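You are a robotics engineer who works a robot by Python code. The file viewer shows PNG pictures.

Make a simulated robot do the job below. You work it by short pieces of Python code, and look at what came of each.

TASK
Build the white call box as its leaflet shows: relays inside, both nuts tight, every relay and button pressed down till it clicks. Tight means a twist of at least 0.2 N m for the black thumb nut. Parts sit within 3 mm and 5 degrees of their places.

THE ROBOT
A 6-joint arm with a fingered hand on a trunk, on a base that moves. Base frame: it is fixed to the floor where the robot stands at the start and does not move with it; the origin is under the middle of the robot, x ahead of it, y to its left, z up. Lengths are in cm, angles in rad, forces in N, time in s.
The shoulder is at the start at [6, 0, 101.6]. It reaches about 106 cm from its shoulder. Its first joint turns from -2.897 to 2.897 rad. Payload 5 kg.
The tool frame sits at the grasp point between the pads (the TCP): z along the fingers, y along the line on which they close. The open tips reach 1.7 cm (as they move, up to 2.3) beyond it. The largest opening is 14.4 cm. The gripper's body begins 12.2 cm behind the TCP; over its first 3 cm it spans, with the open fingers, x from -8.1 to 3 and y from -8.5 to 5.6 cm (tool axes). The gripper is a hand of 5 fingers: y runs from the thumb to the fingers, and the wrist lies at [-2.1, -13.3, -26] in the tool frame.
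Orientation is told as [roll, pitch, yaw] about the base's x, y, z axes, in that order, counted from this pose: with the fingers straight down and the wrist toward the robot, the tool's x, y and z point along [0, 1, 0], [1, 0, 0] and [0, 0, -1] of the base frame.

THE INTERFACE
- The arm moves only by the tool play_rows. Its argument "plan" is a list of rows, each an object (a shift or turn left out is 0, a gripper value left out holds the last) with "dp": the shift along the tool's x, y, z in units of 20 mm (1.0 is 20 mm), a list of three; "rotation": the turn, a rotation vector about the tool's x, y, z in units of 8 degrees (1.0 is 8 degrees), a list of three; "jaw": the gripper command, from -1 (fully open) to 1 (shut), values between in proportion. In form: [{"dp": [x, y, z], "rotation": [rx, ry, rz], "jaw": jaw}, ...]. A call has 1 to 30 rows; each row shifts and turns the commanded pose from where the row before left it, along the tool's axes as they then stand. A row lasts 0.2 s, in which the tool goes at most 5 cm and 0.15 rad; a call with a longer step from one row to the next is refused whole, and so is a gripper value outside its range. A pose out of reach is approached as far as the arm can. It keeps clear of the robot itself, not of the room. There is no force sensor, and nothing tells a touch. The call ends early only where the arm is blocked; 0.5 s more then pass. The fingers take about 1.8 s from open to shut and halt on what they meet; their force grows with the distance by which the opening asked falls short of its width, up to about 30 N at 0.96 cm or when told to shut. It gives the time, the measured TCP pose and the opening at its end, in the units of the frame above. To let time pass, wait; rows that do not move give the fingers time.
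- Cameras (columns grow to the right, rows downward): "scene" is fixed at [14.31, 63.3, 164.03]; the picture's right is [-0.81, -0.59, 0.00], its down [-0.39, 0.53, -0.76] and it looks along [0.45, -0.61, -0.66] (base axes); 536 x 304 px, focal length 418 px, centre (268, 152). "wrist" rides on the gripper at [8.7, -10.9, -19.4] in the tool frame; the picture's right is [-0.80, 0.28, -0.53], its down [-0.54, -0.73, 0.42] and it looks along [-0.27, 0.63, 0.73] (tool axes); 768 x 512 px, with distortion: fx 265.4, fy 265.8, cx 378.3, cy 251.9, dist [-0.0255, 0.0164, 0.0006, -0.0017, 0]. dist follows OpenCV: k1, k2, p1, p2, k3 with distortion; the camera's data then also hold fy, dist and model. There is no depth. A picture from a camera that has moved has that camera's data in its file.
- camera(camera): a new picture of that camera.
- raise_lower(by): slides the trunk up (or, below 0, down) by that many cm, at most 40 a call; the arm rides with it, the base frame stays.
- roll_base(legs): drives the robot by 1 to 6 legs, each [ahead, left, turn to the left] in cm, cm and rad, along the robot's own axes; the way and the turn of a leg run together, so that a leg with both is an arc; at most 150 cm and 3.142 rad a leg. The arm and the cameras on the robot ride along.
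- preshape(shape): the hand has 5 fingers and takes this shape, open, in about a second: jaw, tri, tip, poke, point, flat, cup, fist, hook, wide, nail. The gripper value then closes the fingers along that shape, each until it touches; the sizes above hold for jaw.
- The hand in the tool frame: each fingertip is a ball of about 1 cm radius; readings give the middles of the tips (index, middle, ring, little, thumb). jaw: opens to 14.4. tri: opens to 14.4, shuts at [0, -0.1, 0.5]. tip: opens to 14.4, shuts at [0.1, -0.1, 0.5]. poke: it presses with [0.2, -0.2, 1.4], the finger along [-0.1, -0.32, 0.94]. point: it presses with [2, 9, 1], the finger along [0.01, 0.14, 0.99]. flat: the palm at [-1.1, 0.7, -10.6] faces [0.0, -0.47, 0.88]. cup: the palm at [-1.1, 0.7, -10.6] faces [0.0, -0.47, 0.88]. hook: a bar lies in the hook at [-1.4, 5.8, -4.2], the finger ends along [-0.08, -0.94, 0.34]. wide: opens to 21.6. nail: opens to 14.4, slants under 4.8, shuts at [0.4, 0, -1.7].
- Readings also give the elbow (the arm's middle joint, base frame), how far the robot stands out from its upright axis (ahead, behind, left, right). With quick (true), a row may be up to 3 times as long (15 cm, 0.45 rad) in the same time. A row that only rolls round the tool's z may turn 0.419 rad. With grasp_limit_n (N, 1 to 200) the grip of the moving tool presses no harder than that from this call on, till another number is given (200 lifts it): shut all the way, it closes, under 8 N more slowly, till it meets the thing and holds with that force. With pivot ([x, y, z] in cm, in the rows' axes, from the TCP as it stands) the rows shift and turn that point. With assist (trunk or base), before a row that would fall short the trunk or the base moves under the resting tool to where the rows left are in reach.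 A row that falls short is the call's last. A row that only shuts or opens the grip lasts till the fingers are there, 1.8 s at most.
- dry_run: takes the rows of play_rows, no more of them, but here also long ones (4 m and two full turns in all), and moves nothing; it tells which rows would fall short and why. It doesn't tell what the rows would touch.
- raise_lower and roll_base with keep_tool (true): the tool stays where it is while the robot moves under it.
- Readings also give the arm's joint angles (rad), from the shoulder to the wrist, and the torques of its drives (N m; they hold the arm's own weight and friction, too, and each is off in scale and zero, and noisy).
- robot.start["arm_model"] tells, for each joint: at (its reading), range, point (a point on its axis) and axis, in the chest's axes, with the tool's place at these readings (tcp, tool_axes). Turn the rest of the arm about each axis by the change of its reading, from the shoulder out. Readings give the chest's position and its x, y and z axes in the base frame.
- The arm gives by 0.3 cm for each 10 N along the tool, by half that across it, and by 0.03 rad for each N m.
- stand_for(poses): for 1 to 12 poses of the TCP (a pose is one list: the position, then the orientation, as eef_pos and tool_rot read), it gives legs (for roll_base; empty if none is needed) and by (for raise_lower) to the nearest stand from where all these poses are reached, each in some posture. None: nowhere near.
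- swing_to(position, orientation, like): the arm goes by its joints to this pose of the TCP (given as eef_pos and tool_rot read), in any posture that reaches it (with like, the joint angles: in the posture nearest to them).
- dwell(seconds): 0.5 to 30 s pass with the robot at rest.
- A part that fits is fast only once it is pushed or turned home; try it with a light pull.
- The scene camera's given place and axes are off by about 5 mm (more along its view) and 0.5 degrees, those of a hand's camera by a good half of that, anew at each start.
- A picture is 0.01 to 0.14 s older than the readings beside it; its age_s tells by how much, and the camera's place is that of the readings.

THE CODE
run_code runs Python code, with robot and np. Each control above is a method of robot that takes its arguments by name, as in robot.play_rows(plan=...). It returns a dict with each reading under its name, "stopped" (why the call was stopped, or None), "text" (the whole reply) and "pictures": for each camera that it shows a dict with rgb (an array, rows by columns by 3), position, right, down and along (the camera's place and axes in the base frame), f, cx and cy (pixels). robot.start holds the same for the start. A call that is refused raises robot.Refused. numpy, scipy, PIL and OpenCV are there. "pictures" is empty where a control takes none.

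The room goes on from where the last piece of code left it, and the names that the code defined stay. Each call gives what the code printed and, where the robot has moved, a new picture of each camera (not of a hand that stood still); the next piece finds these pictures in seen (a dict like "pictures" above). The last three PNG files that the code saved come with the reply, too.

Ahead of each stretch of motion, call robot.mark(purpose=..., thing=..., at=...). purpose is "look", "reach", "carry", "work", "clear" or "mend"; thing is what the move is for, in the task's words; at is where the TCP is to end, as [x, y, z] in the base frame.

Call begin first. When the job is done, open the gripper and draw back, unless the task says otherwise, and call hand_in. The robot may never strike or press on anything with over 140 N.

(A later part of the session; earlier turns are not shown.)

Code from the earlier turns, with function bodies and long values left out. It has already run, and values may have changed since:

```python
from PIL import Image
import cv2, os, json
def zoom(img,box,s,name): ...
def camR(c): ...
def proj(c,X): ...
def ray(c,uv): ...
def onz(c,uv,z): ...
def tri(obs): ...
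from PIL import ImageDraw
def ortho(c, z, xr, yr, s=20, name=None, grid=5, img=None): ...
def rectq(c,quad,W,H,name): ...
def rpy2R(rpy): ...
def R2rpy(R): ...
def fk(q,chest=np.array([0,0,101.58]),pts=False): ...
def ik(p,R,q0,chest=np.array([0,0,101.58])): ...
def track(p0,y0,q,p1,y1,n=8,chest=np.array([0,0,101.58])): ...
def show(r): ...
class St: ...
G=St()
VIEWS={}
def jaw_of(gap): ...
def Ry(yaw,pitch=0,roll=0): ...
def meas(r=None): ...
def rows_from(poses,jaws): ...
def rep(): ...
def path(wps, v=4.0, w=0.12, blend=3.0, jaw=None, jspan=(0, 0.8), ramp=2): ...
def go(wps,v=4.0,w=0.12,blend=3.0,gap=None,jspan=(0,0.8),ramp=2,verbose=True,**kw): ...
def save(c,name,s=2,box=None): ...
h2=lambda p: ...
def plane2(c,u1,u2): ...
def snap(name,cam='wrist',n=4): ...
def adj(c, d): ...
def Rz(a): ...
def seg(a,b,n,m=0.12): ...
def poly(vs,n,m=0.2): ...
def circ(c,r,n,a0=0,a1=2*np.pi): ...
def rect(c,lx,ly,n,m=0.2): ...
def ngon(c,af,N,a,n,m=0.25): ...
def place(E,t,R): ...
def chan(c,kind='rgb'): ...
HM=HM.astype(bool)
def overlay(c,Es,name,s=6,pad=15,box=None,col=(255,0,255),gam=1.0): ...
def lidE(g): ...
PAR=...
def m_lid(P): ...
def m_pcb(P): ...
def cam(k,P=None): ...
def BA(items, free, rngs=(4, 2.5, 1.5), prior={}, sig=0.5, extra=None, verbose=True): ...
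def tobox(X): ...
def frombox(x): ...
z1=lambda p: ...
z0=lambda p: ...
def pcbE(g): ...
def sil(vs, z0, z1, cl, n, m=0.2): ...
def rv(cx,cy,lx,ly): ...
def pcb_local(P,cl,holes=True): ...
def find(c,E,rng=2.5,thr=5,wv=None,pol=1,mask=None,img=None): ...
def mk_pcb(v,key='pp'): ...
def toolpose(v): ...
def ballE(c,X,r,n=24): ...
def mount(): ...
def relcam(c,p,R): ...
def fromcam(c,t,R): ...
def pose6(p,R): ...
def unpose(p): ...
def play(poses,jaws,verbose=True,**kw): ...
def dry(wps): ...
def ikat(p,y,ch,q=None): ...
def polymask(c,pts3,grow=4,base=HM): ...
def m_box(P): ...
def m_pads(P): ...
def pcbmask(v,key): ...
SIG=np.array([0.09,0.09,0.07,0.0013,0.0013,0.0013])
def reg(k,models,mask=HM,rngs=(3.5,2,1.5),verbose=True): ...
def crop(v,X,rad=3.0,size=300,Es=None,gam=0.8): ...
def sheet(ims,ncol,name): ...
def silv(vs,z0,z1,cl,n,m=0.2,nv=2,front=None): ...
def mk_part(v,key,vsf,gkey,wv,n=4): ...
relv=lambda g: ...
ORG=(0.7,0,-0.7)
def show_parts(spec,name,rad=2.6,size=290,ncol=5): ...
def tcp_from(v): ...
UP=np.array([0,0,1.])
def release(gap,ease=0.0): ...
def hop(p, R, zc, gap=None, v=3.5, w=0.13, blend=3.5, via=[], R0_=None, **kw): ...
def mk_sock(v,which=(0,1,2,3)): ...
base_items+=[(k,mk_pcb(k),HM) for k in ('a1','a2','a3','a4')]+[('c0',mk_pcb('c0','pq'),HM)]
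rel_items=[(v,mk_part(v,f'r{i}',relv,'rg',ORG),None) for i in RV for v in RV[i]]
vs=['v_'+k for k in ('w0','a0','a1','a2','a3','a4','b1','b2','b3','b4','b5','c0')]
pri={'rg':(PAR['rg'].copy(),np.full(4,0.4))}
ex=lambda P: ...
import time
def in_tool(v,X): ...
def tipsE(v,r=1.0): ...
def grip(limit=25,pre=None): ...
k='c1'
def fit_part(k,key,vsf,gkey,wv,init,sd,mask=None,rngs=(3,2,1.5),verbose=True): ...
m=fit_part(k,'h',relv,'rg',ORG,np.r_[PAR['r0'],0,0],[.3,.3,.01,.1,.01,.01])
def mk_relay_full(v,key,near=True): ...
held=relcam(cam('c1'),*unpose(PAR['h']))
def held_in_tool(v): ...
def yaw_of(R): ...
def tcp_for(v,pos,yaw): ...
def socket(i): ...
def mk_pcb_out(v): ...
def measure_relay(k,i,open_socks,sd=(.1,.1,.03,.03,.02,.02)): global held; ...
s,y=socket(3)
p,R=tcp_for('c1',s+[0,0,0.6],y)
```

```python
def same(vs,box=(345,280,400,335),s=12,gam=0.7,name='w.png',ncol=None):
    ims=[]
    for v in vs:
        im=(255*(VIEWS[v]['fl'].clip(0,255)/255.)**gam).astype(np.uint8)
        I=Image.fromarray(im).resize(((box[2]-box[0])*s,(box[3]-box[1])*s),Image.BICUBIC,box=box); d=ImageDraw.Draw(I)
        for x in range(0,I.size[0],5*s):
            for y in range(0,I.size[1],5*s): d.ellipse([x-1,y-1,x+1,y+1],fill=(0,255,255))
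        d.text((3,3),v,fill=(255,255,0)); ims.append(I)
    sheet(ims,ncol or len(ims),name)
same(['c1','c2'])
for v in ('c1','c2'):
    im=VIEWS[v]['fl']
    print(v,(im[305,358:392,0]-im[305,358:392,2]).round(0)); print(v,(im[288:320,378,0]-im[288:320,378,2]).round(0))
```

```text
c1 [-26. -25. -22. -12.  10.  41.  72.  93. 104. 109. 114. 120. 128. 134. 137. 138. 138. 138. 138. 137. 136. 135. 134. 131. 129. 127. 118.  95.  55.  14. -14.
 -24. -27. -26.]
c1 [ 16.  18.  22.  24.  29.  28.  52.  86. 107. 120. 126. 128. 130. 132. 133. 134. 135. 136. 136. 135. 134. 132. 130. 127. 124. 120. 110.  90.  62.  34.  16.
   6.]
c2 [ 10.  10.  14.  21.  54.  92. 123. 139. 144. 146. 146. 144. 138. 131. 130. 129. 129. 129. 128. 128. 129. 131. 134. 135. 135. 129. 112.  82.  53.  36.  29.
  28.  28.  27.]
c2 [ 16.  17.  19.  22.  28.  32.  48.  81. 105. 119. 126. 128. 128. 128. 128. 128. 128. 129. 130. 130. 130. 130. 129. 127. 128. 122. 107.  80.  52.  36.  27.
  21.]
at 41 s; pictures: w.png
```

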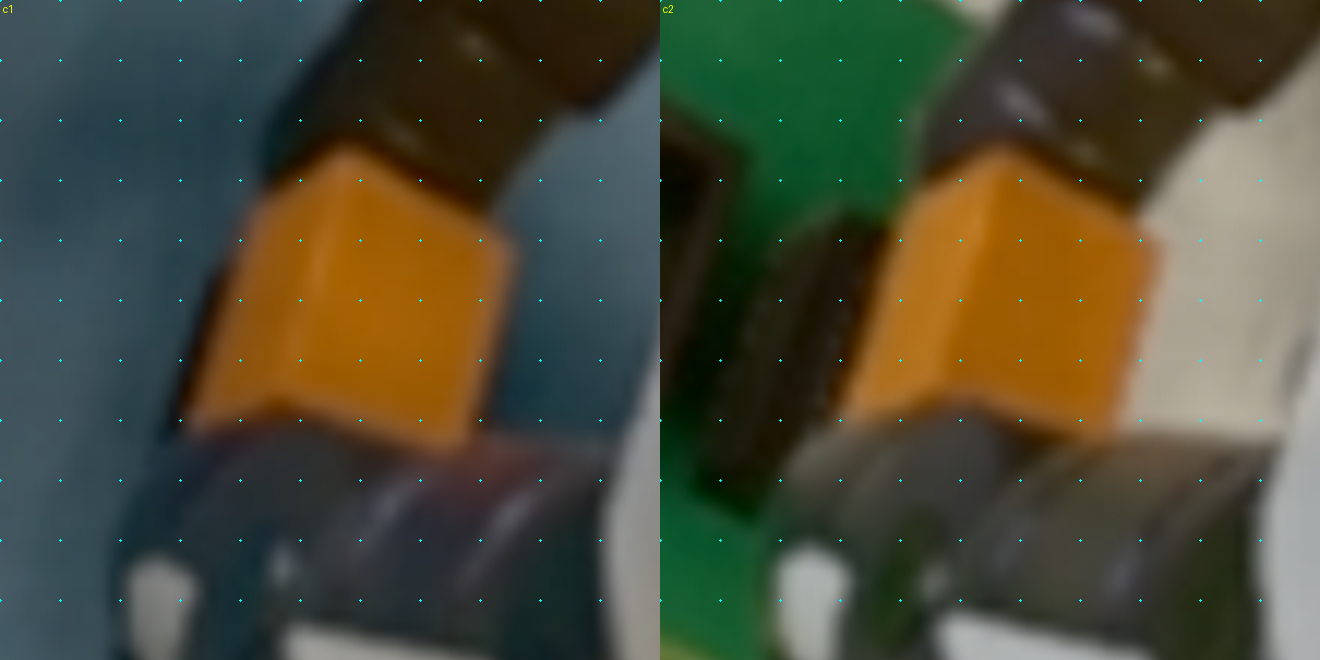

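```python
def mk_relay_full(v,key,near=True):
    def relay(P):
        p,R=unpose(P[key]); lx,ly,z0,z1=P['rg']; a,b=lx/2,ly/2
        S=[seg((a,-b,z1),(a,b,z1),6,0.18),seg((a,b,z1),(a,b,z0),4,0.25),seg((a,b,z0),(-a,b,z0),8,0.15),seg((-a,-b,z1),(a,-b,z1),8,0.2)]
        if near: S+=[seg((-a,b,z0),(-a,-b,z0),5,0.15),seg((-a,-b,z0),(-a,-b,z1),3,0.25)]
        return place(np.vstack(S),p,R),-1,ORG
    return relay
PAR['h']=np.r_[PAR['r0'][:3]+[0.2,0.1,0],0.7,0,0]
BA([('c1',mk_relay_full('c1','h',False),None)],['h'],(2,1.5,1.2),prior={'h':(np.r_[PAR['r0'],0,0],np.array([.3,.3,.03,.1,.01,.01]))},sig=0.3)
held=relcam(cam('c1'),*unpose(PAR['h']))
k='c2'; PAR['h']=pose6(*fromcam(cam(k),*held)); h0=PAR['h'].copy()
BA([(k,mk_relay_full(k,'h',False),None)],['h'],(2.5,1.5,1.2),prior={'h':(h0,np.array((.1,.1,.03,.03,.01,.01)))},sig=0.3)
s,y=socket(3); e=PAR['h'][:3]-s; print(PAR['h']-h0,e,PAR['h'][3]-y)
go([(G.p-e*[1,1,0]+[0,0,-0.17],G.R)],v=0.5,ramp=0)
e,ey=measure_relay('c3',3,(0,1,2,3),sd=(.1,.1,.03,.03,.01,.01))
```

```text
c1/relay n26 mad0.12
h [ 58.3243 -19.8728  77.9139   0.7065   0.0023   0.0006] sd [0.03  0.017 0.029 0.018 0.009 0.01 ]
c2/relay n26 mad0.20
h [52.3511 -6.0787 80.5235 -0.0448 -0.012   0.0048] sd [0.026 0.022 0.029 0.016 0.009 0.01 ]
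[-0.024  0.068 -0.015  0.    -0.007  0.001] [-0.221  0.189  0.364] 0.005226417905396449
t41.4 pos [52.51 -6.29 82.56] rpy [-0.006  0.006 -0.075] err [-0.116  0.171 -0.154] gap 1.36 tips [0.08, 1.64, 0.66] [0.16, -1.95, 0.34]
c3/m_lid n245 mad0.07 | c3/m_box n100 mad0.08 | c3/sock n89 mad0.31
v_c3 [ 0.0367  0.1471 -0.1248  0.     -0.0025 -0.0007] sd 
c3/relay n26 mad0.21
h [52.5944 -6.258  80.3874 -0.0467 -0.011   0.0058] sd [0.026 0.021 0.029 0.015 0.009 0.01 ]
moved in hand [-0.024  0.071 -0.015 -0.001 -0.007  0.001]
relay-socket [0.022 0.01  0.228] yaw 0.0032873002569980617 true-cmd [-0.089  0.185 -0.103] torq [-0.24, -13.31, -0.09, -17.1, 0.51, -1.92, 0.04]
at 41 s; pictures: scene, wrist, w.png
```

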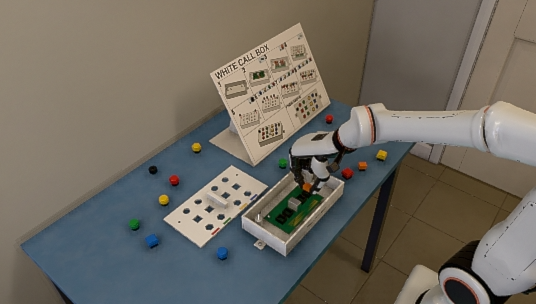

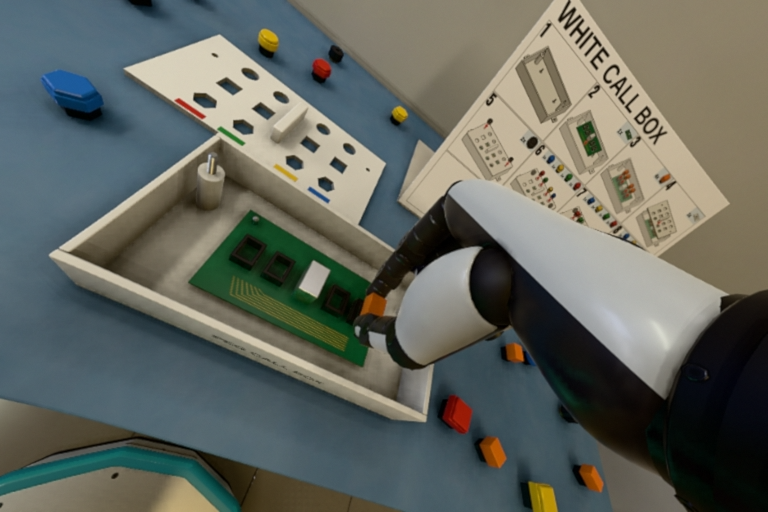

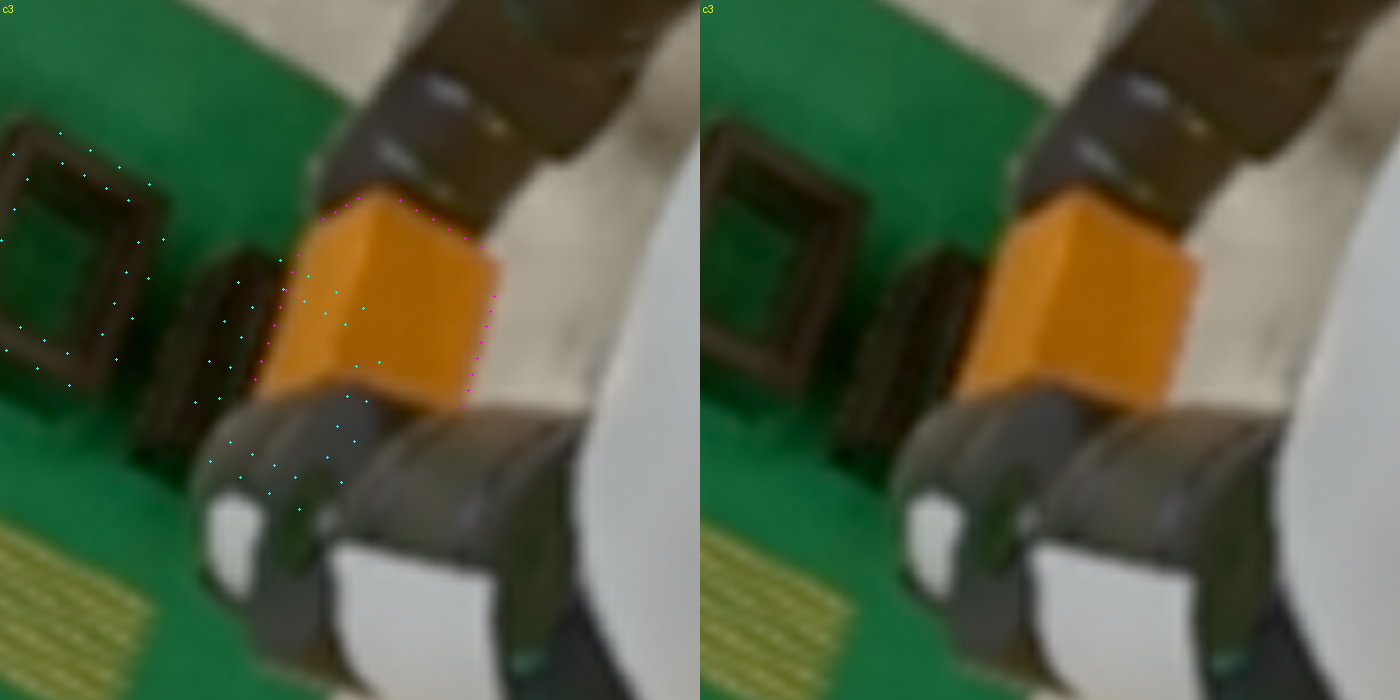

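```python
held=relcam(cam('c3'),*unpose(PAR['h']))
robot.mark(purpose='work',thing='orange relay',at=(G.p-[0,0,1.5]).tolist())
go([(G.p+[-0.01,0,-1.05],G.R)],v=0.4,ramp=0)
e,ey=measure_relay('c4',3,(0,1,2),sd=(.1,.1,.1,.03,.02,.02))
```

```text
t42.3 pos [52.61 -6.4  81.88] rpy [-0.004  0.002 -0.075] err [-0.006  0.061  0.216] gap 1.39 tips [0.08, 1.64, 0.66] [0.16, -1.95, 0.34]
c4/m_lid n245 mad0.07 | c4/m_box n106 mad0.10 | c4/sock n90 mad0.24
v_c4 [ 0.0425 -0.029  -0.0229  0.0001 -0.0016 -0.002 ] sd 
c4/relay n26 mad0.11
h [52.7105 -6.3349 79.6171 -0.0632 -0.0094  0.009 ] sd [0.052 0.036 0.075 0.015 0.015 0.018]
moved in hand [ 0.007  0.005 -0.023 -0.017  0.001  0.005]
relay-socket [ 0.138 -0.067 -0.542] yaw -0.013178687739013088 true-cmd [0.025 0.103 0.199] torq [0.2, -11.49, 0.34, -13.47, 0.02, -1.68, -0.19]
at 42 s; pictures: scene, wrist, w.png
```

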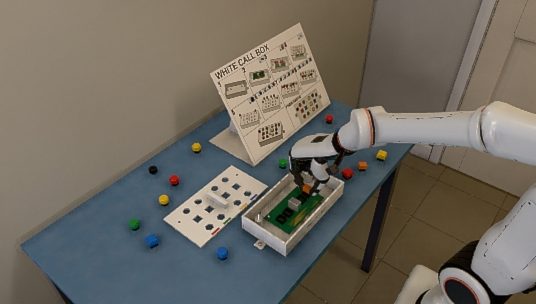

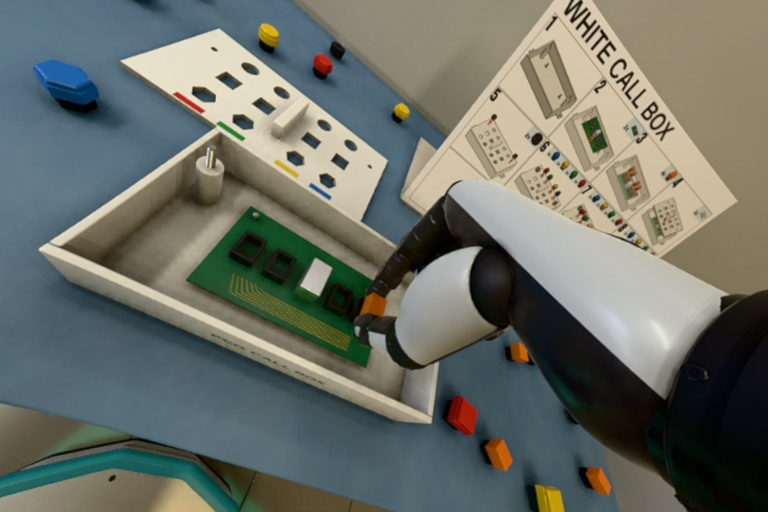

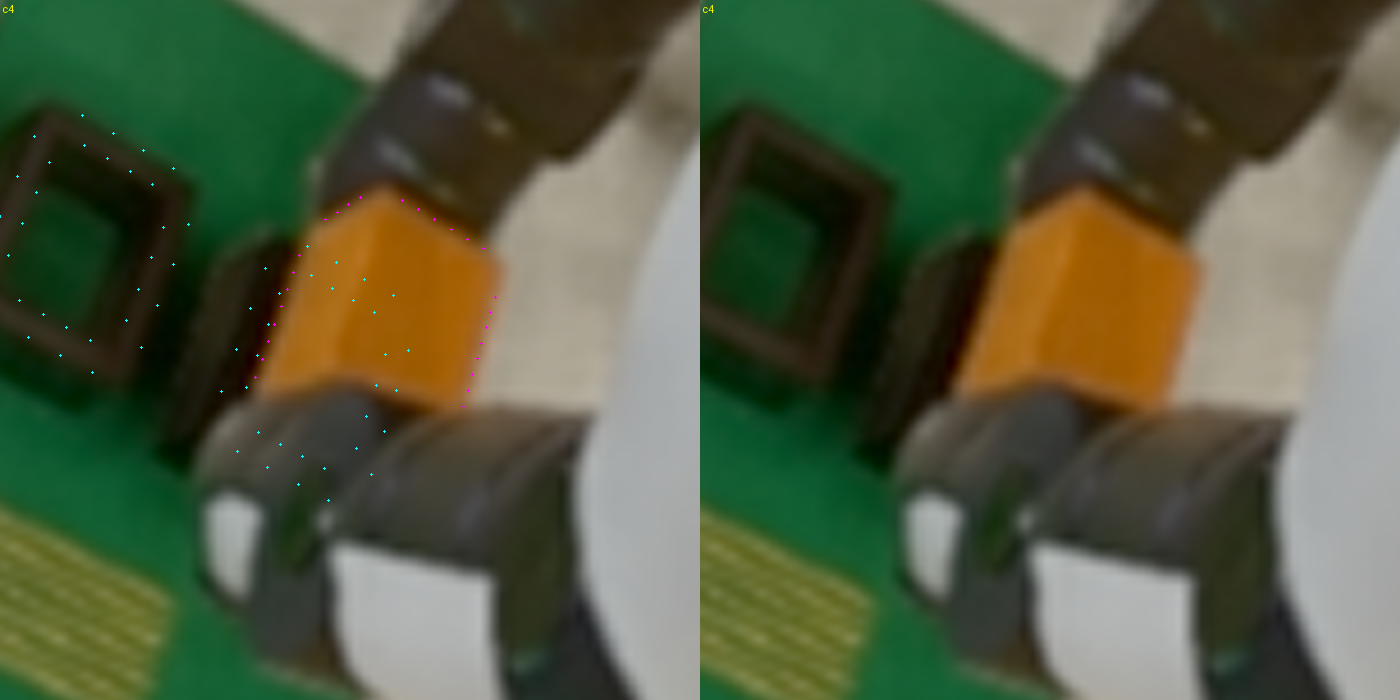

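```python
go([(G.p+[-0.08,0.04,-0.55],G.R)],v=0.3,ramp=0)
e,ey=measure_relay('c5',3,(0,1,2),sd=(.1,.1,.1,.03,.02,.02))
```

```text
t43.1 pos [52.7  -6.38 81.53] rpy [-0.006 -0.001 -0.074] err [0.164 0.041 0.416] gap 1.39 tips [0.08, 1.64, 0.66] [0.16, -1.95, 0.34]
c5/m_lid n245 mad0.08 | c5/m_box n105 mad0.13 | c5/sock n90 mad0.23
v_c5 [ 0.1001 -0.0228 -0.1294  0.0013 -0.0008  0.0003] sd 
c5/relay n26 mad0.11
h [52.7138 -6.3258 79.3359 -0.0611 -0.0141  0.0062] sd [0.052 0.037 0.075 0.015 0.015 0.018]
moved in hand [ 0.027 -0.01  -0.016 -0.015 -0.001  0.006]
relay-socket [ 0.142 -0.058 -0.823] yaw -0.011043084139535662 true-cmd [0.082 0.092 0.46 ] torq [0.34, -9.87, -0.21, -12.9, -0.04, -1.31, -0.17]
at 43 s; pictures: scene, wrist, w.png
```

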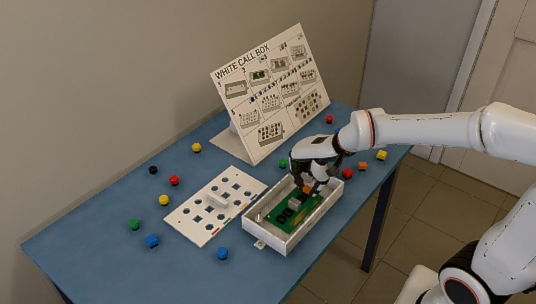

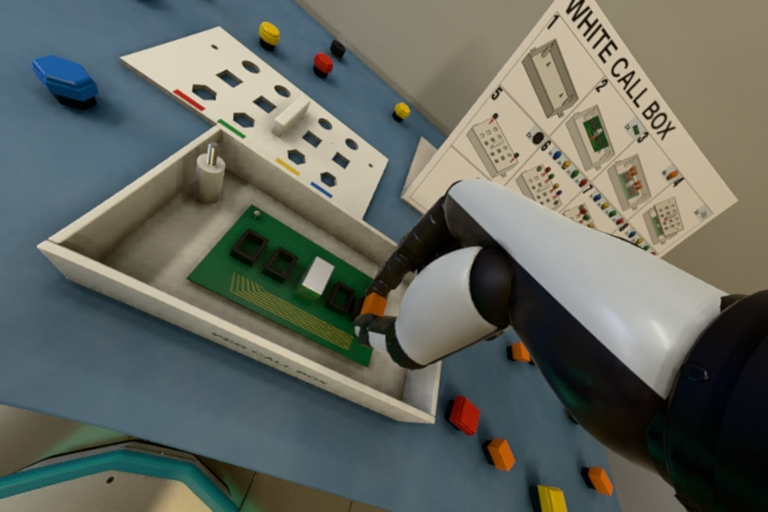

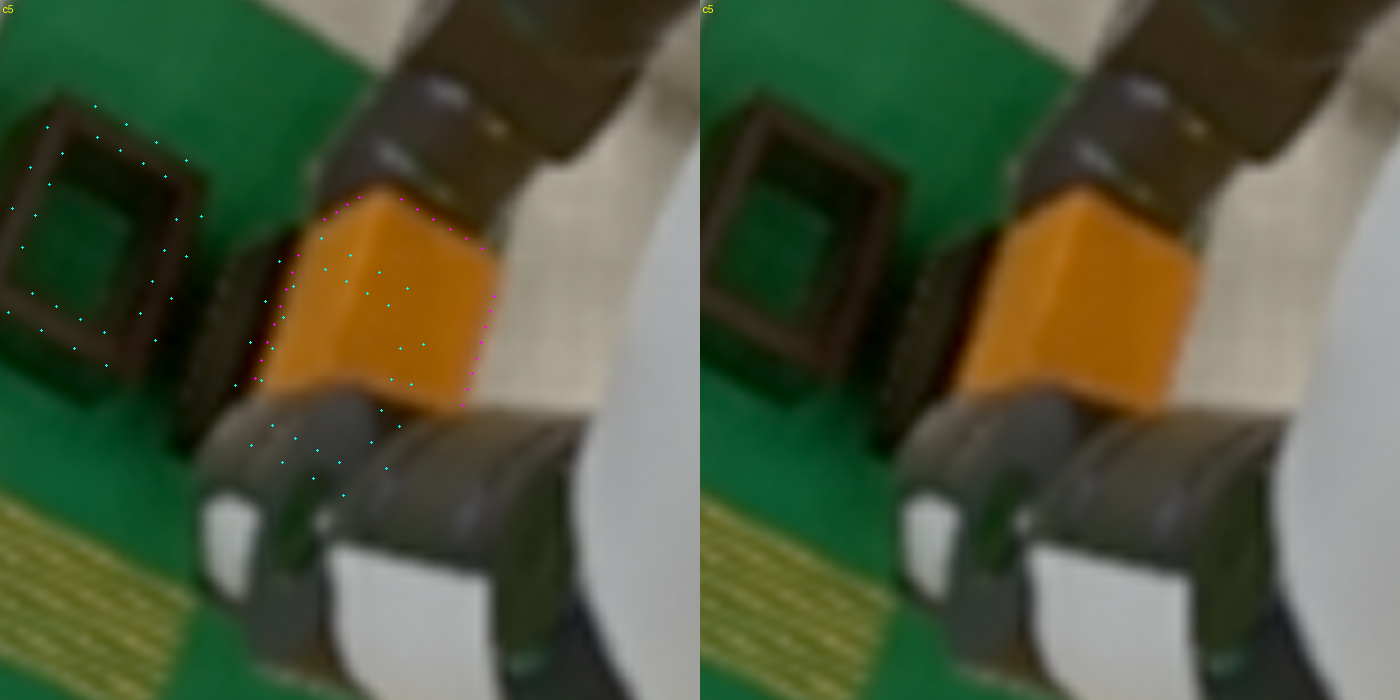

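```python
go([(G.p+[-0.03,0.0,-0.35],G.R)],v=0.35,ramp=0)
e,ey=measure_relay('c6',3,(0,1,2),sd=(.1,.1,.1,.03,.02,.02))
```

```text
t43.7 pos [52.73 -6.49 81.2 ] rpy [-0.006 -0.003 -0.074] err [ 0.224 -0.069  0.436] gap 1.4 tips [0.25, 1.54, 0.53] [0.16, -1.95, 0.34]
c6/m_lid n245 mad0.07 | c6/m_box n105 mad0.11 | c6/sock n90 mad0.22
v_c6 [ 0.0331 -0.0434  0.0416  0.0001 -0.0004 -0.0008] sd 
c6/relay n26 mad0.09
h [52.6991 -6.3075 79.1328 -0.0555  0.0011  0.0039] sd [0.052 0.036 0.074 0.015 0.015 0.018]
moved in hand [-0.006  0.027  0.024 -0.009  0.012  0.003]
relay-socket [ 0.127 -0.039 -1.026] yaw -0.005448218310704703 true-cmd [0.131 0.07  0.567] torq [0.12, -9.7, 0.03, -10.83, 0.02, -1.15, -0.15]
at 44 s; pictures: scene, wrist, w.png
```

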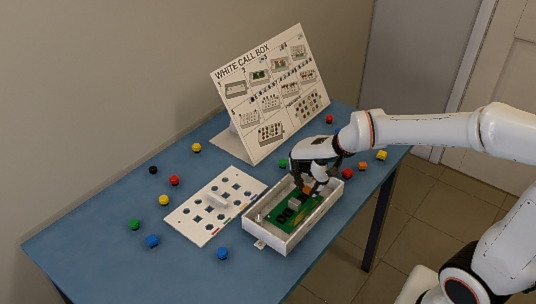

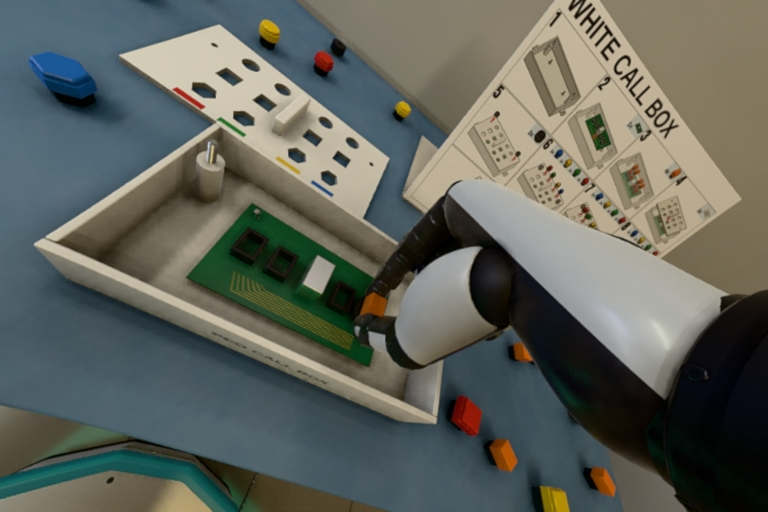

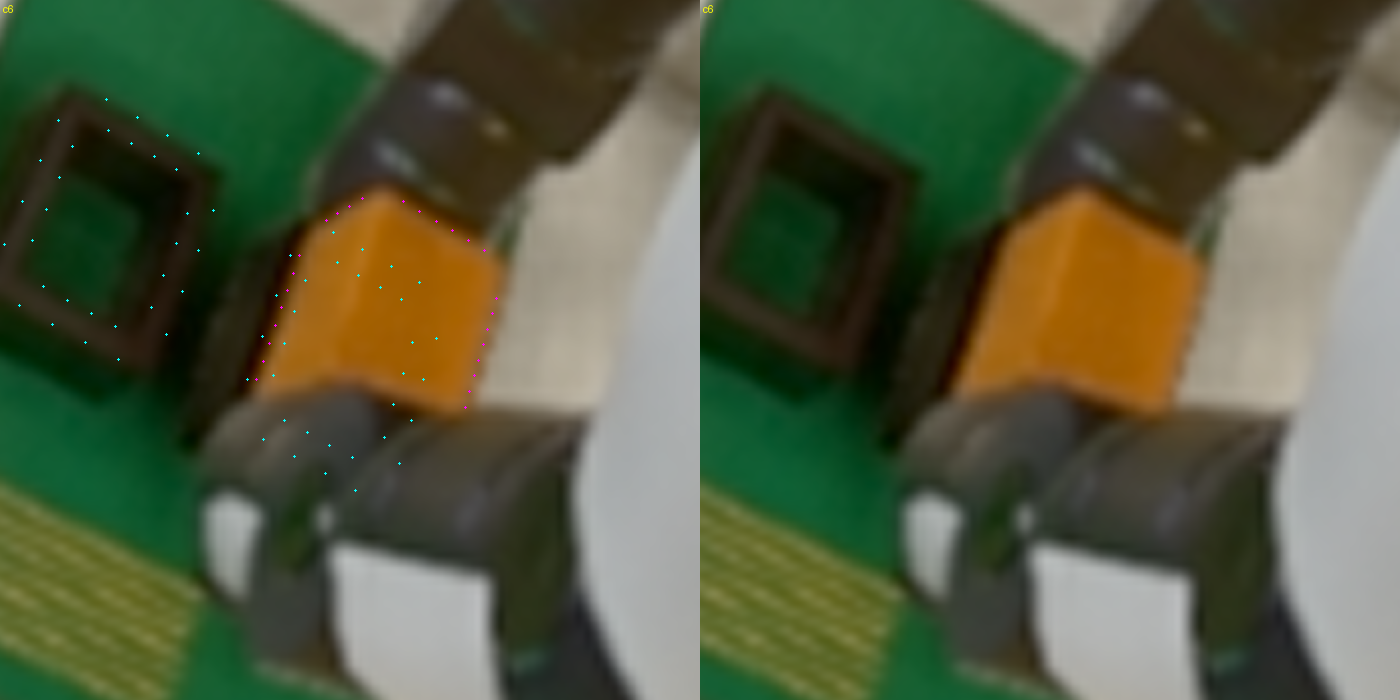

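```python
go([(G.p+[0,0.0,-0.35],G.R)],v=0.35,ramp=0)
e,ey=measure_relay('c7',3,(0,1,2),sd=(.1,.1,.1,.03,.02,.02))
print([ (v,tcp_from(v)[0]) for v in ('c3','c4','c5','c6','c7')])
```

```text
t44.4 pos [52.74 -6.33 81.34] rpy [-0.006 -0.004 -0.076] err [0.234 0.091 0.926] gap 1.45 tips [0.22, 1.52, 0.52] [0.16, -1.95, 0.34]
c7/m_lid n246 mad0.08 | c7/m_box n105 mad0.12 | c7/sock n90 mad0.24
v_c7 [ 0.0824 -0.0304 -0.0565  0.0001 -0.0007 -0.0003] sd 
c7/relay n26 mad0.07
h [52.723  -6.3209 79.0453 -0.0547 -0.0013  0.0031] sd [0.052 0.036 0.074 0.015 0.015 0.018]
moved in hand [ 0.005  0.003  0.029 -0.007  0.011  0.005]
relay-socket [ 0.151 -0.053 -1.114] yaw -0.004683964691863628 true-cmd [0.138 0.082 0.825] torq [-0.16, -7.18, 0.46, -9.63, -0.22, -0.71, -0.21]
[('c3', array([52.537, -6.277, 82.61 ])), ('c4', array([52.641, -6.358, 81.862])), ('c5', array([52.618, -6.329, 81.574])), ('c6', array([52.638, -6.352, 81.33 ])), ('c7', array([52.645, -6.339, 81.238]))]
at 44 s; pictures: scene, wrist, w.png
```

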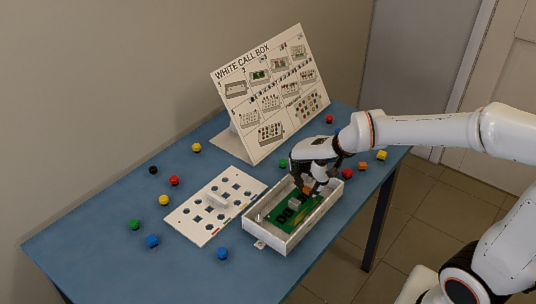

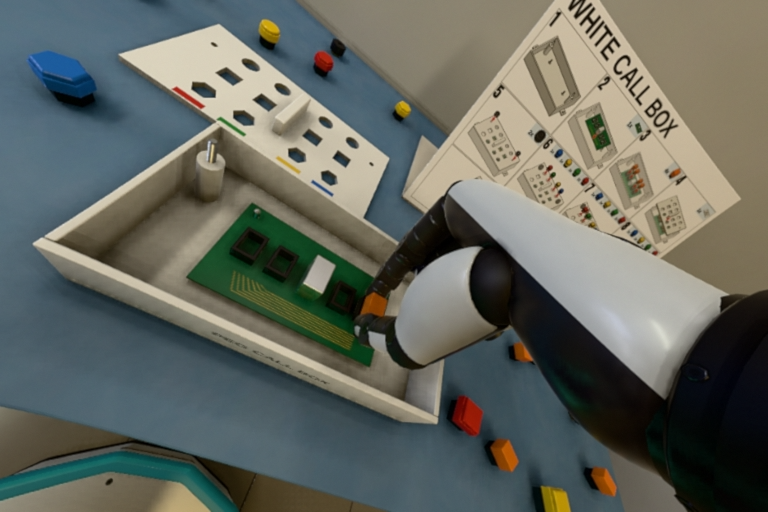

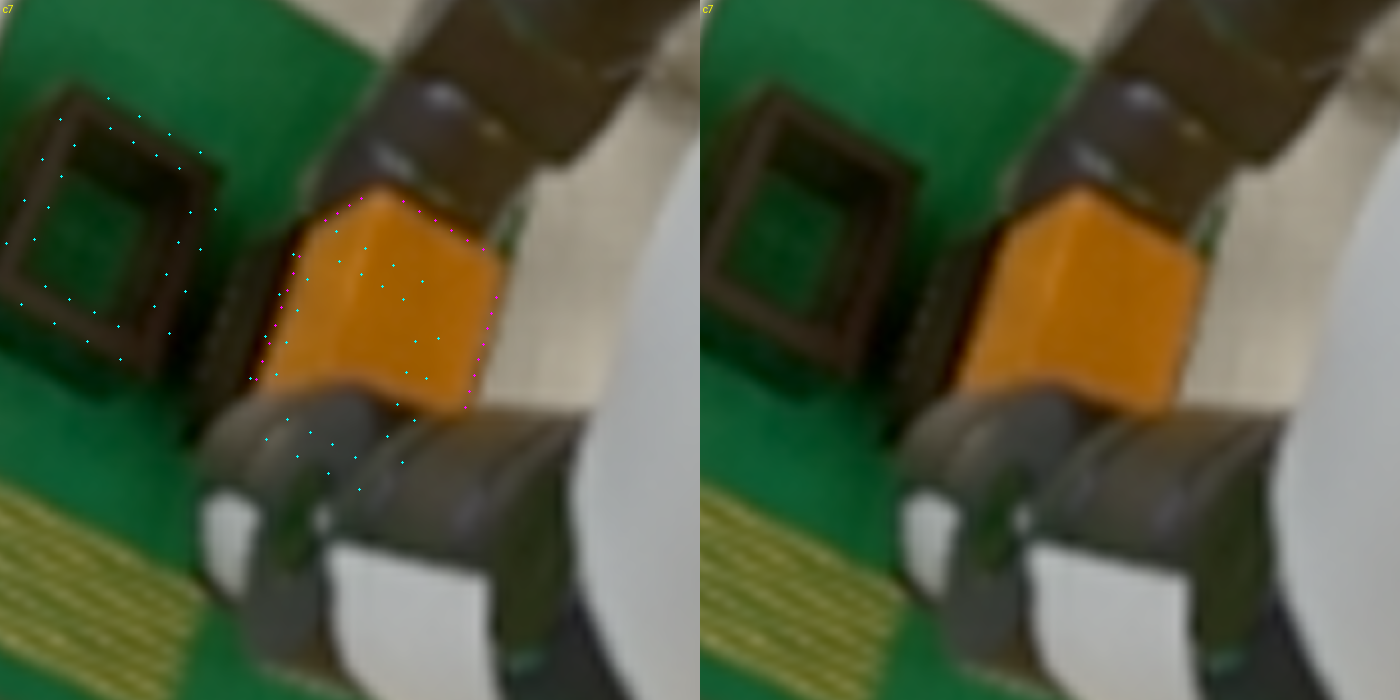

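```python
robot.mark(purpose='clear',thing='orange relay',at=[52.6,-6.3,88])
release(3.6,0.9)
GRZ=80.02
def pre_pick(k,key,yaw,thing,zg,zc=88.5,gap=3.6,via=[],h=1.5,off=None):
    rp=PAR[key]; R=Ry(yaw); pg=np.array([rp[0],rp[1],zg])-R@np.array([0.04,0.0,0])
    robot.mark(purpose='reach',thing=thing,at=pg.tolist())
    hop(pg+UP*h-(G.off if off is None else off),R,zc,gap=gap,via=via); snap(k); PAR['v_'+k]=np.zeros(6)
G.off=np.array([0.05,0.08,0.0])
pre_pick('d0','r2',PAR['r2'][3],'orange relay',GRZ)
k='d0'; reg(k,[m_lid,m_box]); print('true-cmd',tcp_from(k)[0]-G.p)
m=fit_part(k,'h0',relv,'rg',ORG,np.r_[PAR['r2'],0,0],[.2,.2,.01,.05,.002,.002]); print(PAR['h0'][:4]-PAR['r2'],'in tool',in_tool(k,PAR['h0'][:3]+[0,0,2.27]))
s,y=socket(3); PAR['s3']=np.r_[s[:2],79.05,y]
m2=fit_part(k,'s3',relv,'rg',ORG,PAR['s3'],[.03,.03,.5,.03]); print('seat',PAR['s3'][:3]-s)
sheet([crop(k,PAR['h0'][:3]+[0,0,1.5],3.5,700,[m(PAR)[0]]),crop(k,PAR['s3'][:3]+[0,0,1.5],2.5,700,[m2(PAR)[0],mk_sock(k)(PAR)[0]],gam=0.6)],2,'w.png')
```

```text
t48.8 pos [ 45.38 -25.53  81.41] rpy [ 0.002 -0.001  0.693] err [ 0.071 -0.211 -0.11 ] gap 3.82 tips [-0.01, 2.8, 0.54] [-0.03, -2.98, 0.37]
d0/m_lid n182 mad0.15 | d0/m_box n148 mad0.17
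v_d0 [-0.0036  0.0665 -0.122   0.0017  0.0013  0.0006] sd 
true-cmd [ 0.144 -0.165  0.003]
d0/h0 n20 mad0.09
h0 [ 45.3211 -25.2399  77.9092   0.6903   0.       0.    ] sd [0.02  0.016 0.01  0.026 0.002 0.002]
[-0.012 -0.031  0.    -0.008] in tool [0.27  0.053 1.344]
d0/s3 n20 mad0.10
s3 [52.5529 -6.2455 79.2724 -0.0461] sd [0.025 0.024 0.03  0.026]
seat [-0.019  0.023 -0.887]
at 49 s; pictures: scene, wrist, w.png
```

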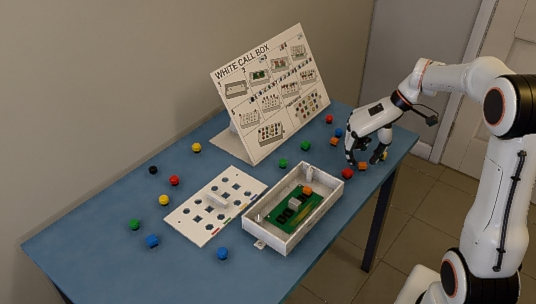

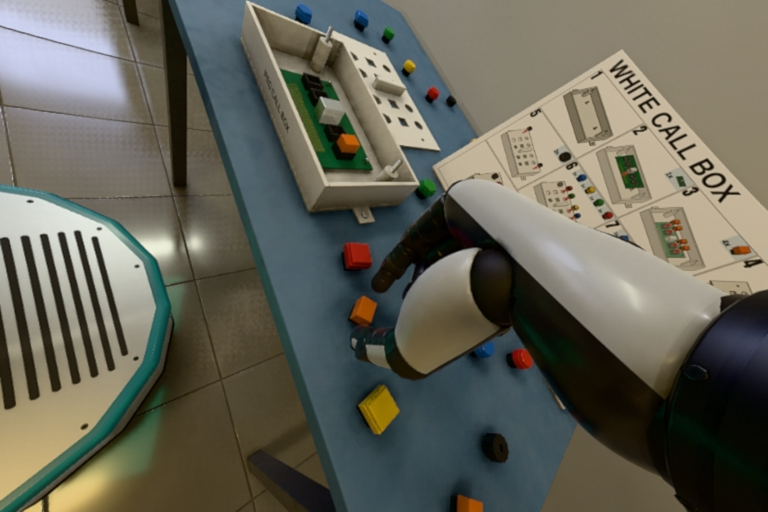

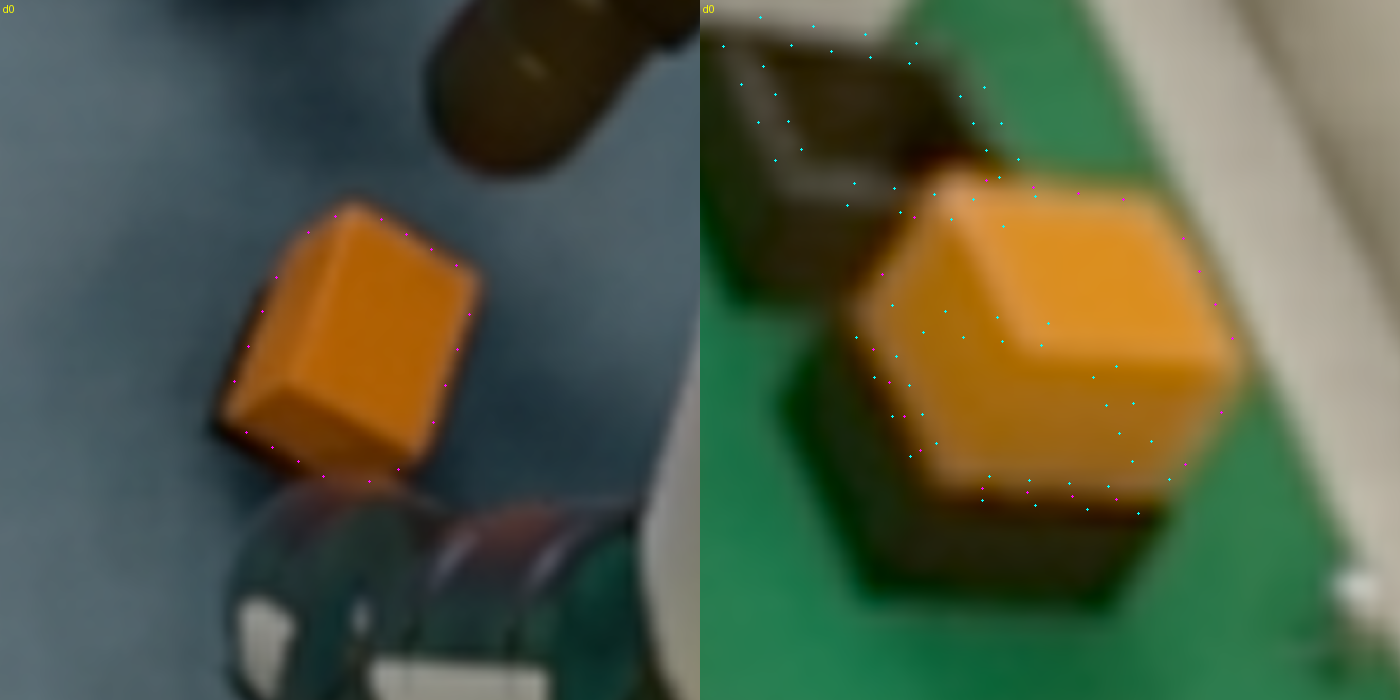

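```python
class Rec(dict):
    def __init__(s,*a): super().__init__(*a); s.used=set()
    def __getitem__(s,k): s.used.add(k); return super().__getitem__(k)
def BA(items,free,rngs=(4,2.5,1.5),prior={},sig=0.5,extra=None,verbose=True,nit=6):
    for k in free:
        if k.startswith('v_') and k not in PAR: PAR[k]=np.zeros(6)
    sizes=[len(PAR[k]) for k in free]; offs=np.r_[0,np.cumsum(sizes)]; N=offs[-1]
    def pri_res(P):
        pr=[np.zeros(0)]
        for k in free:
            if k in prior: pr.append((P[k]-prior[k][0])/prior[k][1])
            elif k.startswith('v_'): pr.append(P[k]/SIG)
            elif k=='MC': pr.append(P[k]/np.array([.25,.25,.25,.005,.005,.005]))
        if extra: pr.append(np.atleast_1d(extra(P)))
        return np.concatenate(pr)
    def bump(k,j):
        P=dict(PAR); P[k]=PAR[k].copy(); P[k][j]+=1e-5; return P
    for rng in rngs:
        obs=[]
        for v,m,mask in items:
            E,pol,wv=m(PAR); ok,uv,n=find(cam(v),E,rng,wv=wv,pol=pol,mask=mask)
            rec=Rec(PAR); m(rec); obs.append((ok,uv[ok],n[ok],rec.used))
        for it in range(nit):
            H=np.zeros((N,N)); g=np.zeros(N); P0=dict(PAR); cache={}; RS=[]
            for (v,m,mask),(ok,uv,n,used) in zip(items,obs):
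                if not ok.any(): RS.append(np.zeros(0)); continue
                if (m,None) not in cache: cache[m,None]=m(P0)[0][:,:3]
                X=cache[m,None][ok]; c0=cam(v); r=((proj(c0,X)-uv)*n).sum(1); RS.append(r); J=np.zeros((len(r),N))
                for k,a in zip(free,offs):
                    if k in used or k in ('MC','v_'+v):
                        for j in range(len(PAR[k])):
                            P=bump(k,j)
                            if k in used:
                                if (m,k,j) not in cache: cache[m,k,j]=m(P)[0][:,:3]
                                X2=cache[m,k,j][ok]
                            else: X2=X
                            J[:,a+j]=(((proj(cam(v,P) if k in('MC','v_'+v) else c0,X2)-uv)*n).sum(1)-r)/1e-5
                w=1/(sig**2+r*r); H+=J.T@(J*w[:,None]); g+=J.T@(w*r)
            r=pri_res(P0); J=np.zeros((len(r),N))
            for k,a in zip(free,offs):
                for j in range(len(PAR[k])): J[:,a+j]=(pri_res(bump(k,j))-r)/1e-5
            H+=J.T@J+np.eye(N)*0.5; g+=J.T@r
            dx=-np.linalg.solve(H,g)
            for k,a,b in zip(free,offs[:-1],offs[1:]): PAR[k]=PAR[k]+dx[a:b]
            if np.abs(dx).max()<1e-3: break
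    sd=np.sqrt(np.diag(np.linalg.inv(H)))
    if verbose:
        print(' | '.join(f'{v}/{m.__name__} n{len(r)} {np.median(np.abs(r)) if len(r) else 0:.2f}' for (v,m,_),r in zip(items,RS)))
        for k,a,b in zip(free,offs[:-1],offs[1:]):
            if not k.startswith('v_') or verbose==2 or len(free)==1: print(k,np.array2string(PAR[k],precision=4),'sd',np.array2string(sd[a:b],precision=3))
    return sd
RM=np.zeros((512,768),np.uint8); cv2.circle(RM,(374,307),22,1,-1); RM=RM.astype(bool)|HM
s3mask=polymask(cam('d0'),np.array([(x,y,z) for x,y in rv(0,0,2.1,1.6) for z in (0.8,2.3)])+PAR['s3'][:3],2)
it2=[(k,m,RM) for k in ('c1','c2','c3','c5','c7','d0') for m in (m_lid,m_box)]
it2+=[(k,mk_sock(k,(0,1,2)),RM) for k in ('c2','c3','c5','c7')]+[(k,mk_sock(k,(0,2,3)),RM) for k in ('c0','c1')]+[('d0',mk_sock('d0',(0,2)),s3mask),('b5',mk_sock('b5',(0,1)),HM)]
it2+=[('d0',mk_part('d0','s3',relv,'rg',ORG),None),('c7',mk_relay_full('c7','s3',False),None),('d0',mk_part('d0','r2',relv,'rg',ORG),None)]
vs2=vs+['v_'+k for k in ('c1','c2','c3','c5','c7','d0')]
t0=time.time()
BA(base_items+rel_items+it2,['lp','bp','bg','pp','pq','pg','sg','MC','r0','r1','r2','r3','rg','s3']+vs2,(2,1.3),prior=pri,extra=ex); print(time.time()-t0)
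s,y=socket(3); print('seat',PAR['s3'][:3]-s,'body bottom over rim',PAR['s3'][2]+PAR['rg'][2]-s[2])
k='d0'
sheet([crop(k,PAR['pq'][:3]+[0,0,1.5],8,700,[mk_sock(k)(PAR)[0],mk_pcb_out(k)(PAR)[0]],gam=0.6),crop(k,PAR['s3'][:3]+[0,0,1.5],2.5,700,[m2(PAR)[0],mk_sock(k)(PAR)[0]],gam=0.6)],2,'w.png')
```

```text
w0/m_lid n244 0.12 | w0/m_box n155 0.09 | a0/m_lid n256 0.11 | a0/m_box n134 0.09 | a1/m_lid n256 0.09 | a1/m_box n145 0.16 | a2/m_lid n216 0.11 | a2/m_box n20 0.12 | b1/m_lid n146 0.08 | b1/m_box n77 0.17 | b2/m_lid n150 0.07 | b2/m_box n77 0.17 | b3/m_lid n243 0.07 | b3/m_box n117 0.09 | b4/m_lid n238 0.07 | b4/m_box n113 0.10 | b5/m_lid n238 0.09 | b5/m_box n113 0.08 | c0/m_lid n239 0.11 | c0/m_box n128 0.14 | a1/pcb n110 0.10 | a2/pcb n141 0.10 | a3/pcb n78 0.14 | a4/pcb n76 0.17 | c0/pcb n120 0.28 | w0/r0 n20 0.17 | a0/r0 n20 0.14 | b1/r0 n20 0.14 | b2/r0 n20 0.10 | c0/r0 n19 0.17 | w0/r1 n20 0.06 | a0/r1 n20 0.14 | b1/r1 n20 0.23 | b2/r1 n20 0.14 | c0/r1 n20 0.11 | w0/r2 n20 0.14 | a0/r2 n20 0.32 | a1/r2 n20 0.19 | b3/r2 n20 0.12 | b5/r2 n20 0.13 | c0/r2 n16 0.14 | w0/r3 n20 0.07 | a1/r3 n8 0.09 | b3/r3 n13 0.13 | c1/m_lid n235 0.11 | c1/m_box n126 0.13 | c2/m_lid n245 0.07 | c2/m_box n102 0.10 | c3/m_lid n245 0.07 | c3/m_box n101 0.08 | c5/m_lid n245 0.07 | c5/m_box n105 0.13 | c7/m_lid n246 0.08 | c7/m_box n106 0.09 | d0/m_lid n180 0.15 | d0/m_box n148 0.17 | c2/sock n91 0.22 | c3/sock n89 0.24 | c5/sock n90 0.26 | c7/sock n91 0.25 | c0/sock n90 0.25 | c1/sock n87 0.23 | d0/sock n51 0.50 | b5/sock n56 0.17 | d0/s3 n20 0.15 | c7/relay n26 0.06 | d0/r2 n19 0.15
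lp [71.2125  9.7815 78.2484 -0.0486] sd [0.082 0.069 0.219 0.001]
bp [52.8928 -0.3685 82.4251 -0.0481] sd [0.079 0.073 0.219 0.001]
bg [26.3636 13.9666  0.4707] sd [0.01  0.007 0.002]
pp [93.5666 30.0457 77.994  -0.0507] sd [0.092 0.073 0.22  0.002]
pq [52.8824 -0.3889 78.9521 -0.0492] sd [0.08  0.073 0.219 0.001]
pg [15.9369  8.362   0.3024] sd [0.023 0.016 0.023]
sg [0.0004 3.0035 5.8032 2.3823 1.8767 1.1547 1.827  1.3594] sd [0.009 0.005 0.006 0.008 0.01  0.015 0.008 0.008]
MC [-0.2682  0.0958 -0.2438 -0.0025  0.0028  0.0034] sd [0.132 0.119 0.168 0.001 0.001 0.001]
r0 [ 58.098  -19.9397  77.8678   0.6889] sd [0.079 0.072 0.219 0.02 ]
r1 [ 57.6127 -30.3142  77.8683   0.0625] sd [0.08  0.073 0.219 0.017]
r2 [ 45.337  -25.1789  77.8686   0.6993] sd [0.079 0.077 0.219 0.013]
r3 [ 46.4482 -44.1556  77.8687   0.7194] sd [0.085 0.085 0.219 0.042]
rg [2.0224 1.5451 0.8357 2.2773] sd [0.01  0.011 0.017 0.017]
s3 [52.6158 -6.152  79.2029 -0.047 ] sd [0.08  0.075 0.22  0.023]
11.118726015090942
seat [ 0.018  0.033 -0.904] body bottom over rim -0.06829103324174923
at 49 s; pictures: w.png
```

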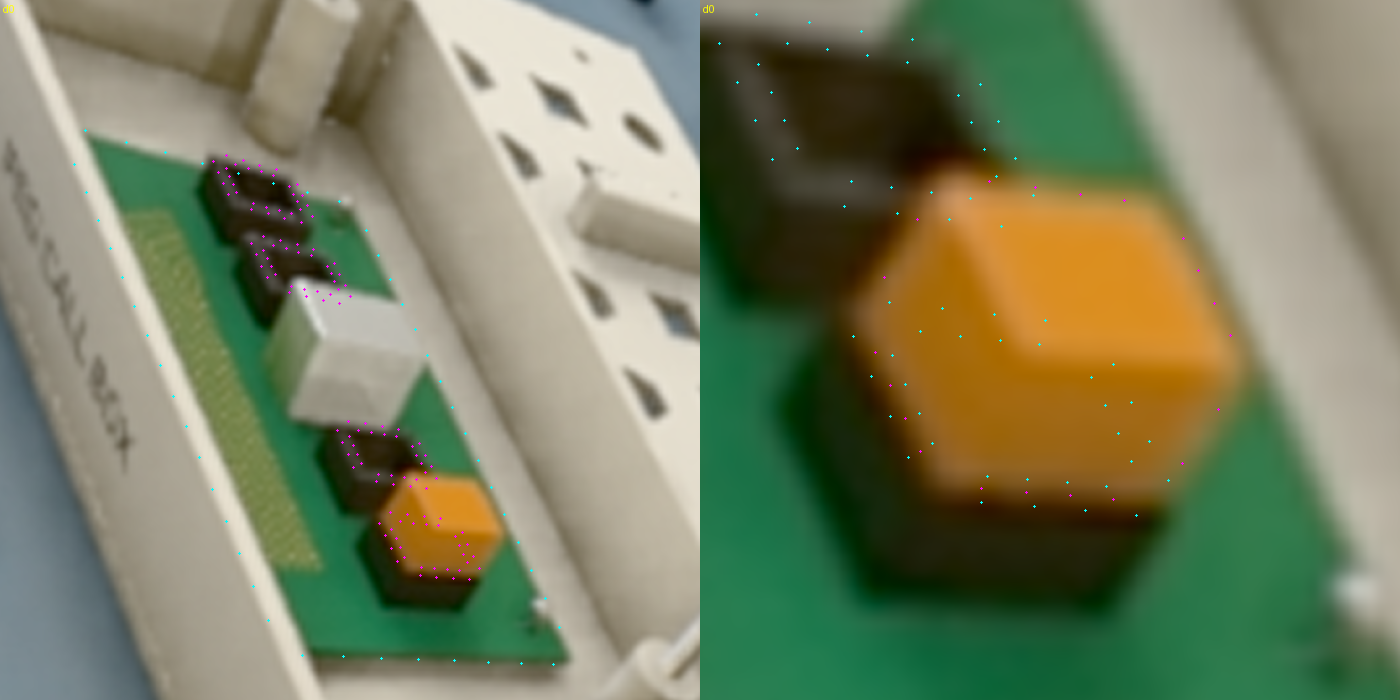

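```python
TZ=PAR['lp'][2]-0.38
def finish_pick(k,k2,key,top,want,limit=25,models=None,yawfix=0):
    d=in_tool(k,PAR[key][:3]+[0,0,top])-np.array(want); p,R=tcp_from(k)
    Rn=Rz(yawfix)@G.R
    ps,js=path([(G.p+R@d,Rn)],v=0.8,ramp=0)
    play(ps+[ps[-1]],js+[1.0],grasp_limit_n=limit); snap(k2); reg(k2,models or [m_lid,m_box],RM,verbose=False)
finish_pick('d0','d1','r2',2.27,(0.06,0.0,-0.15))
def relay_in_hand(k,key):
    global held
    PAR['h']=np.r_[PAR[key],0,0]
    BA([(k,mk_relay_full(k,'h',False),None)],['h'],(4,2.5,1.5,1.2),prior={'h':(np.r_[PAR[key],0,0],np.array([.3,.3,.01,.1,.01,.01]))},sig=0.3)
    d=Rz(PAR[key][3]).T@(PAR['h'][:3]-PAR[key][:3]); print('shift along/across',d,'top in tool',in_tool(k,PAR['h'][:3]+[0,0,2.27]))
    held=relcam(cam(k),*unpose(PAR['h']))
    sheet([crop(k,PAR['h'][:3]+[0,0,1.5],3,600,[mk_relay_full(k,'h',False)(PAR)[0]])],1,'w2.png')
relay_in_hand('d1','r2'); same(['c1','d1'])
```

```text
t51.1 pos [ 45.4  -25.04  80.09] rpy [ 0.    -0.001  0.692] err [0.226 0.047 0.065] gap 1.69 tips [0.15, 1.63, 0.52] [-0.11, -1.82, 0.32]
d1/relay n26 0.13
h [ 45.4703 -25.0496  77.8696   0.731    0.0054   0.0003] sd [0.021 0.017 0.01  0.017 0.009 0.01 ]
shift along/across [0.185 0.013 0.001] top in tool [-0.018  0.125 -0.06 ]
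at 51 s; pictures: scene, wrist, w2.png, w.png
```

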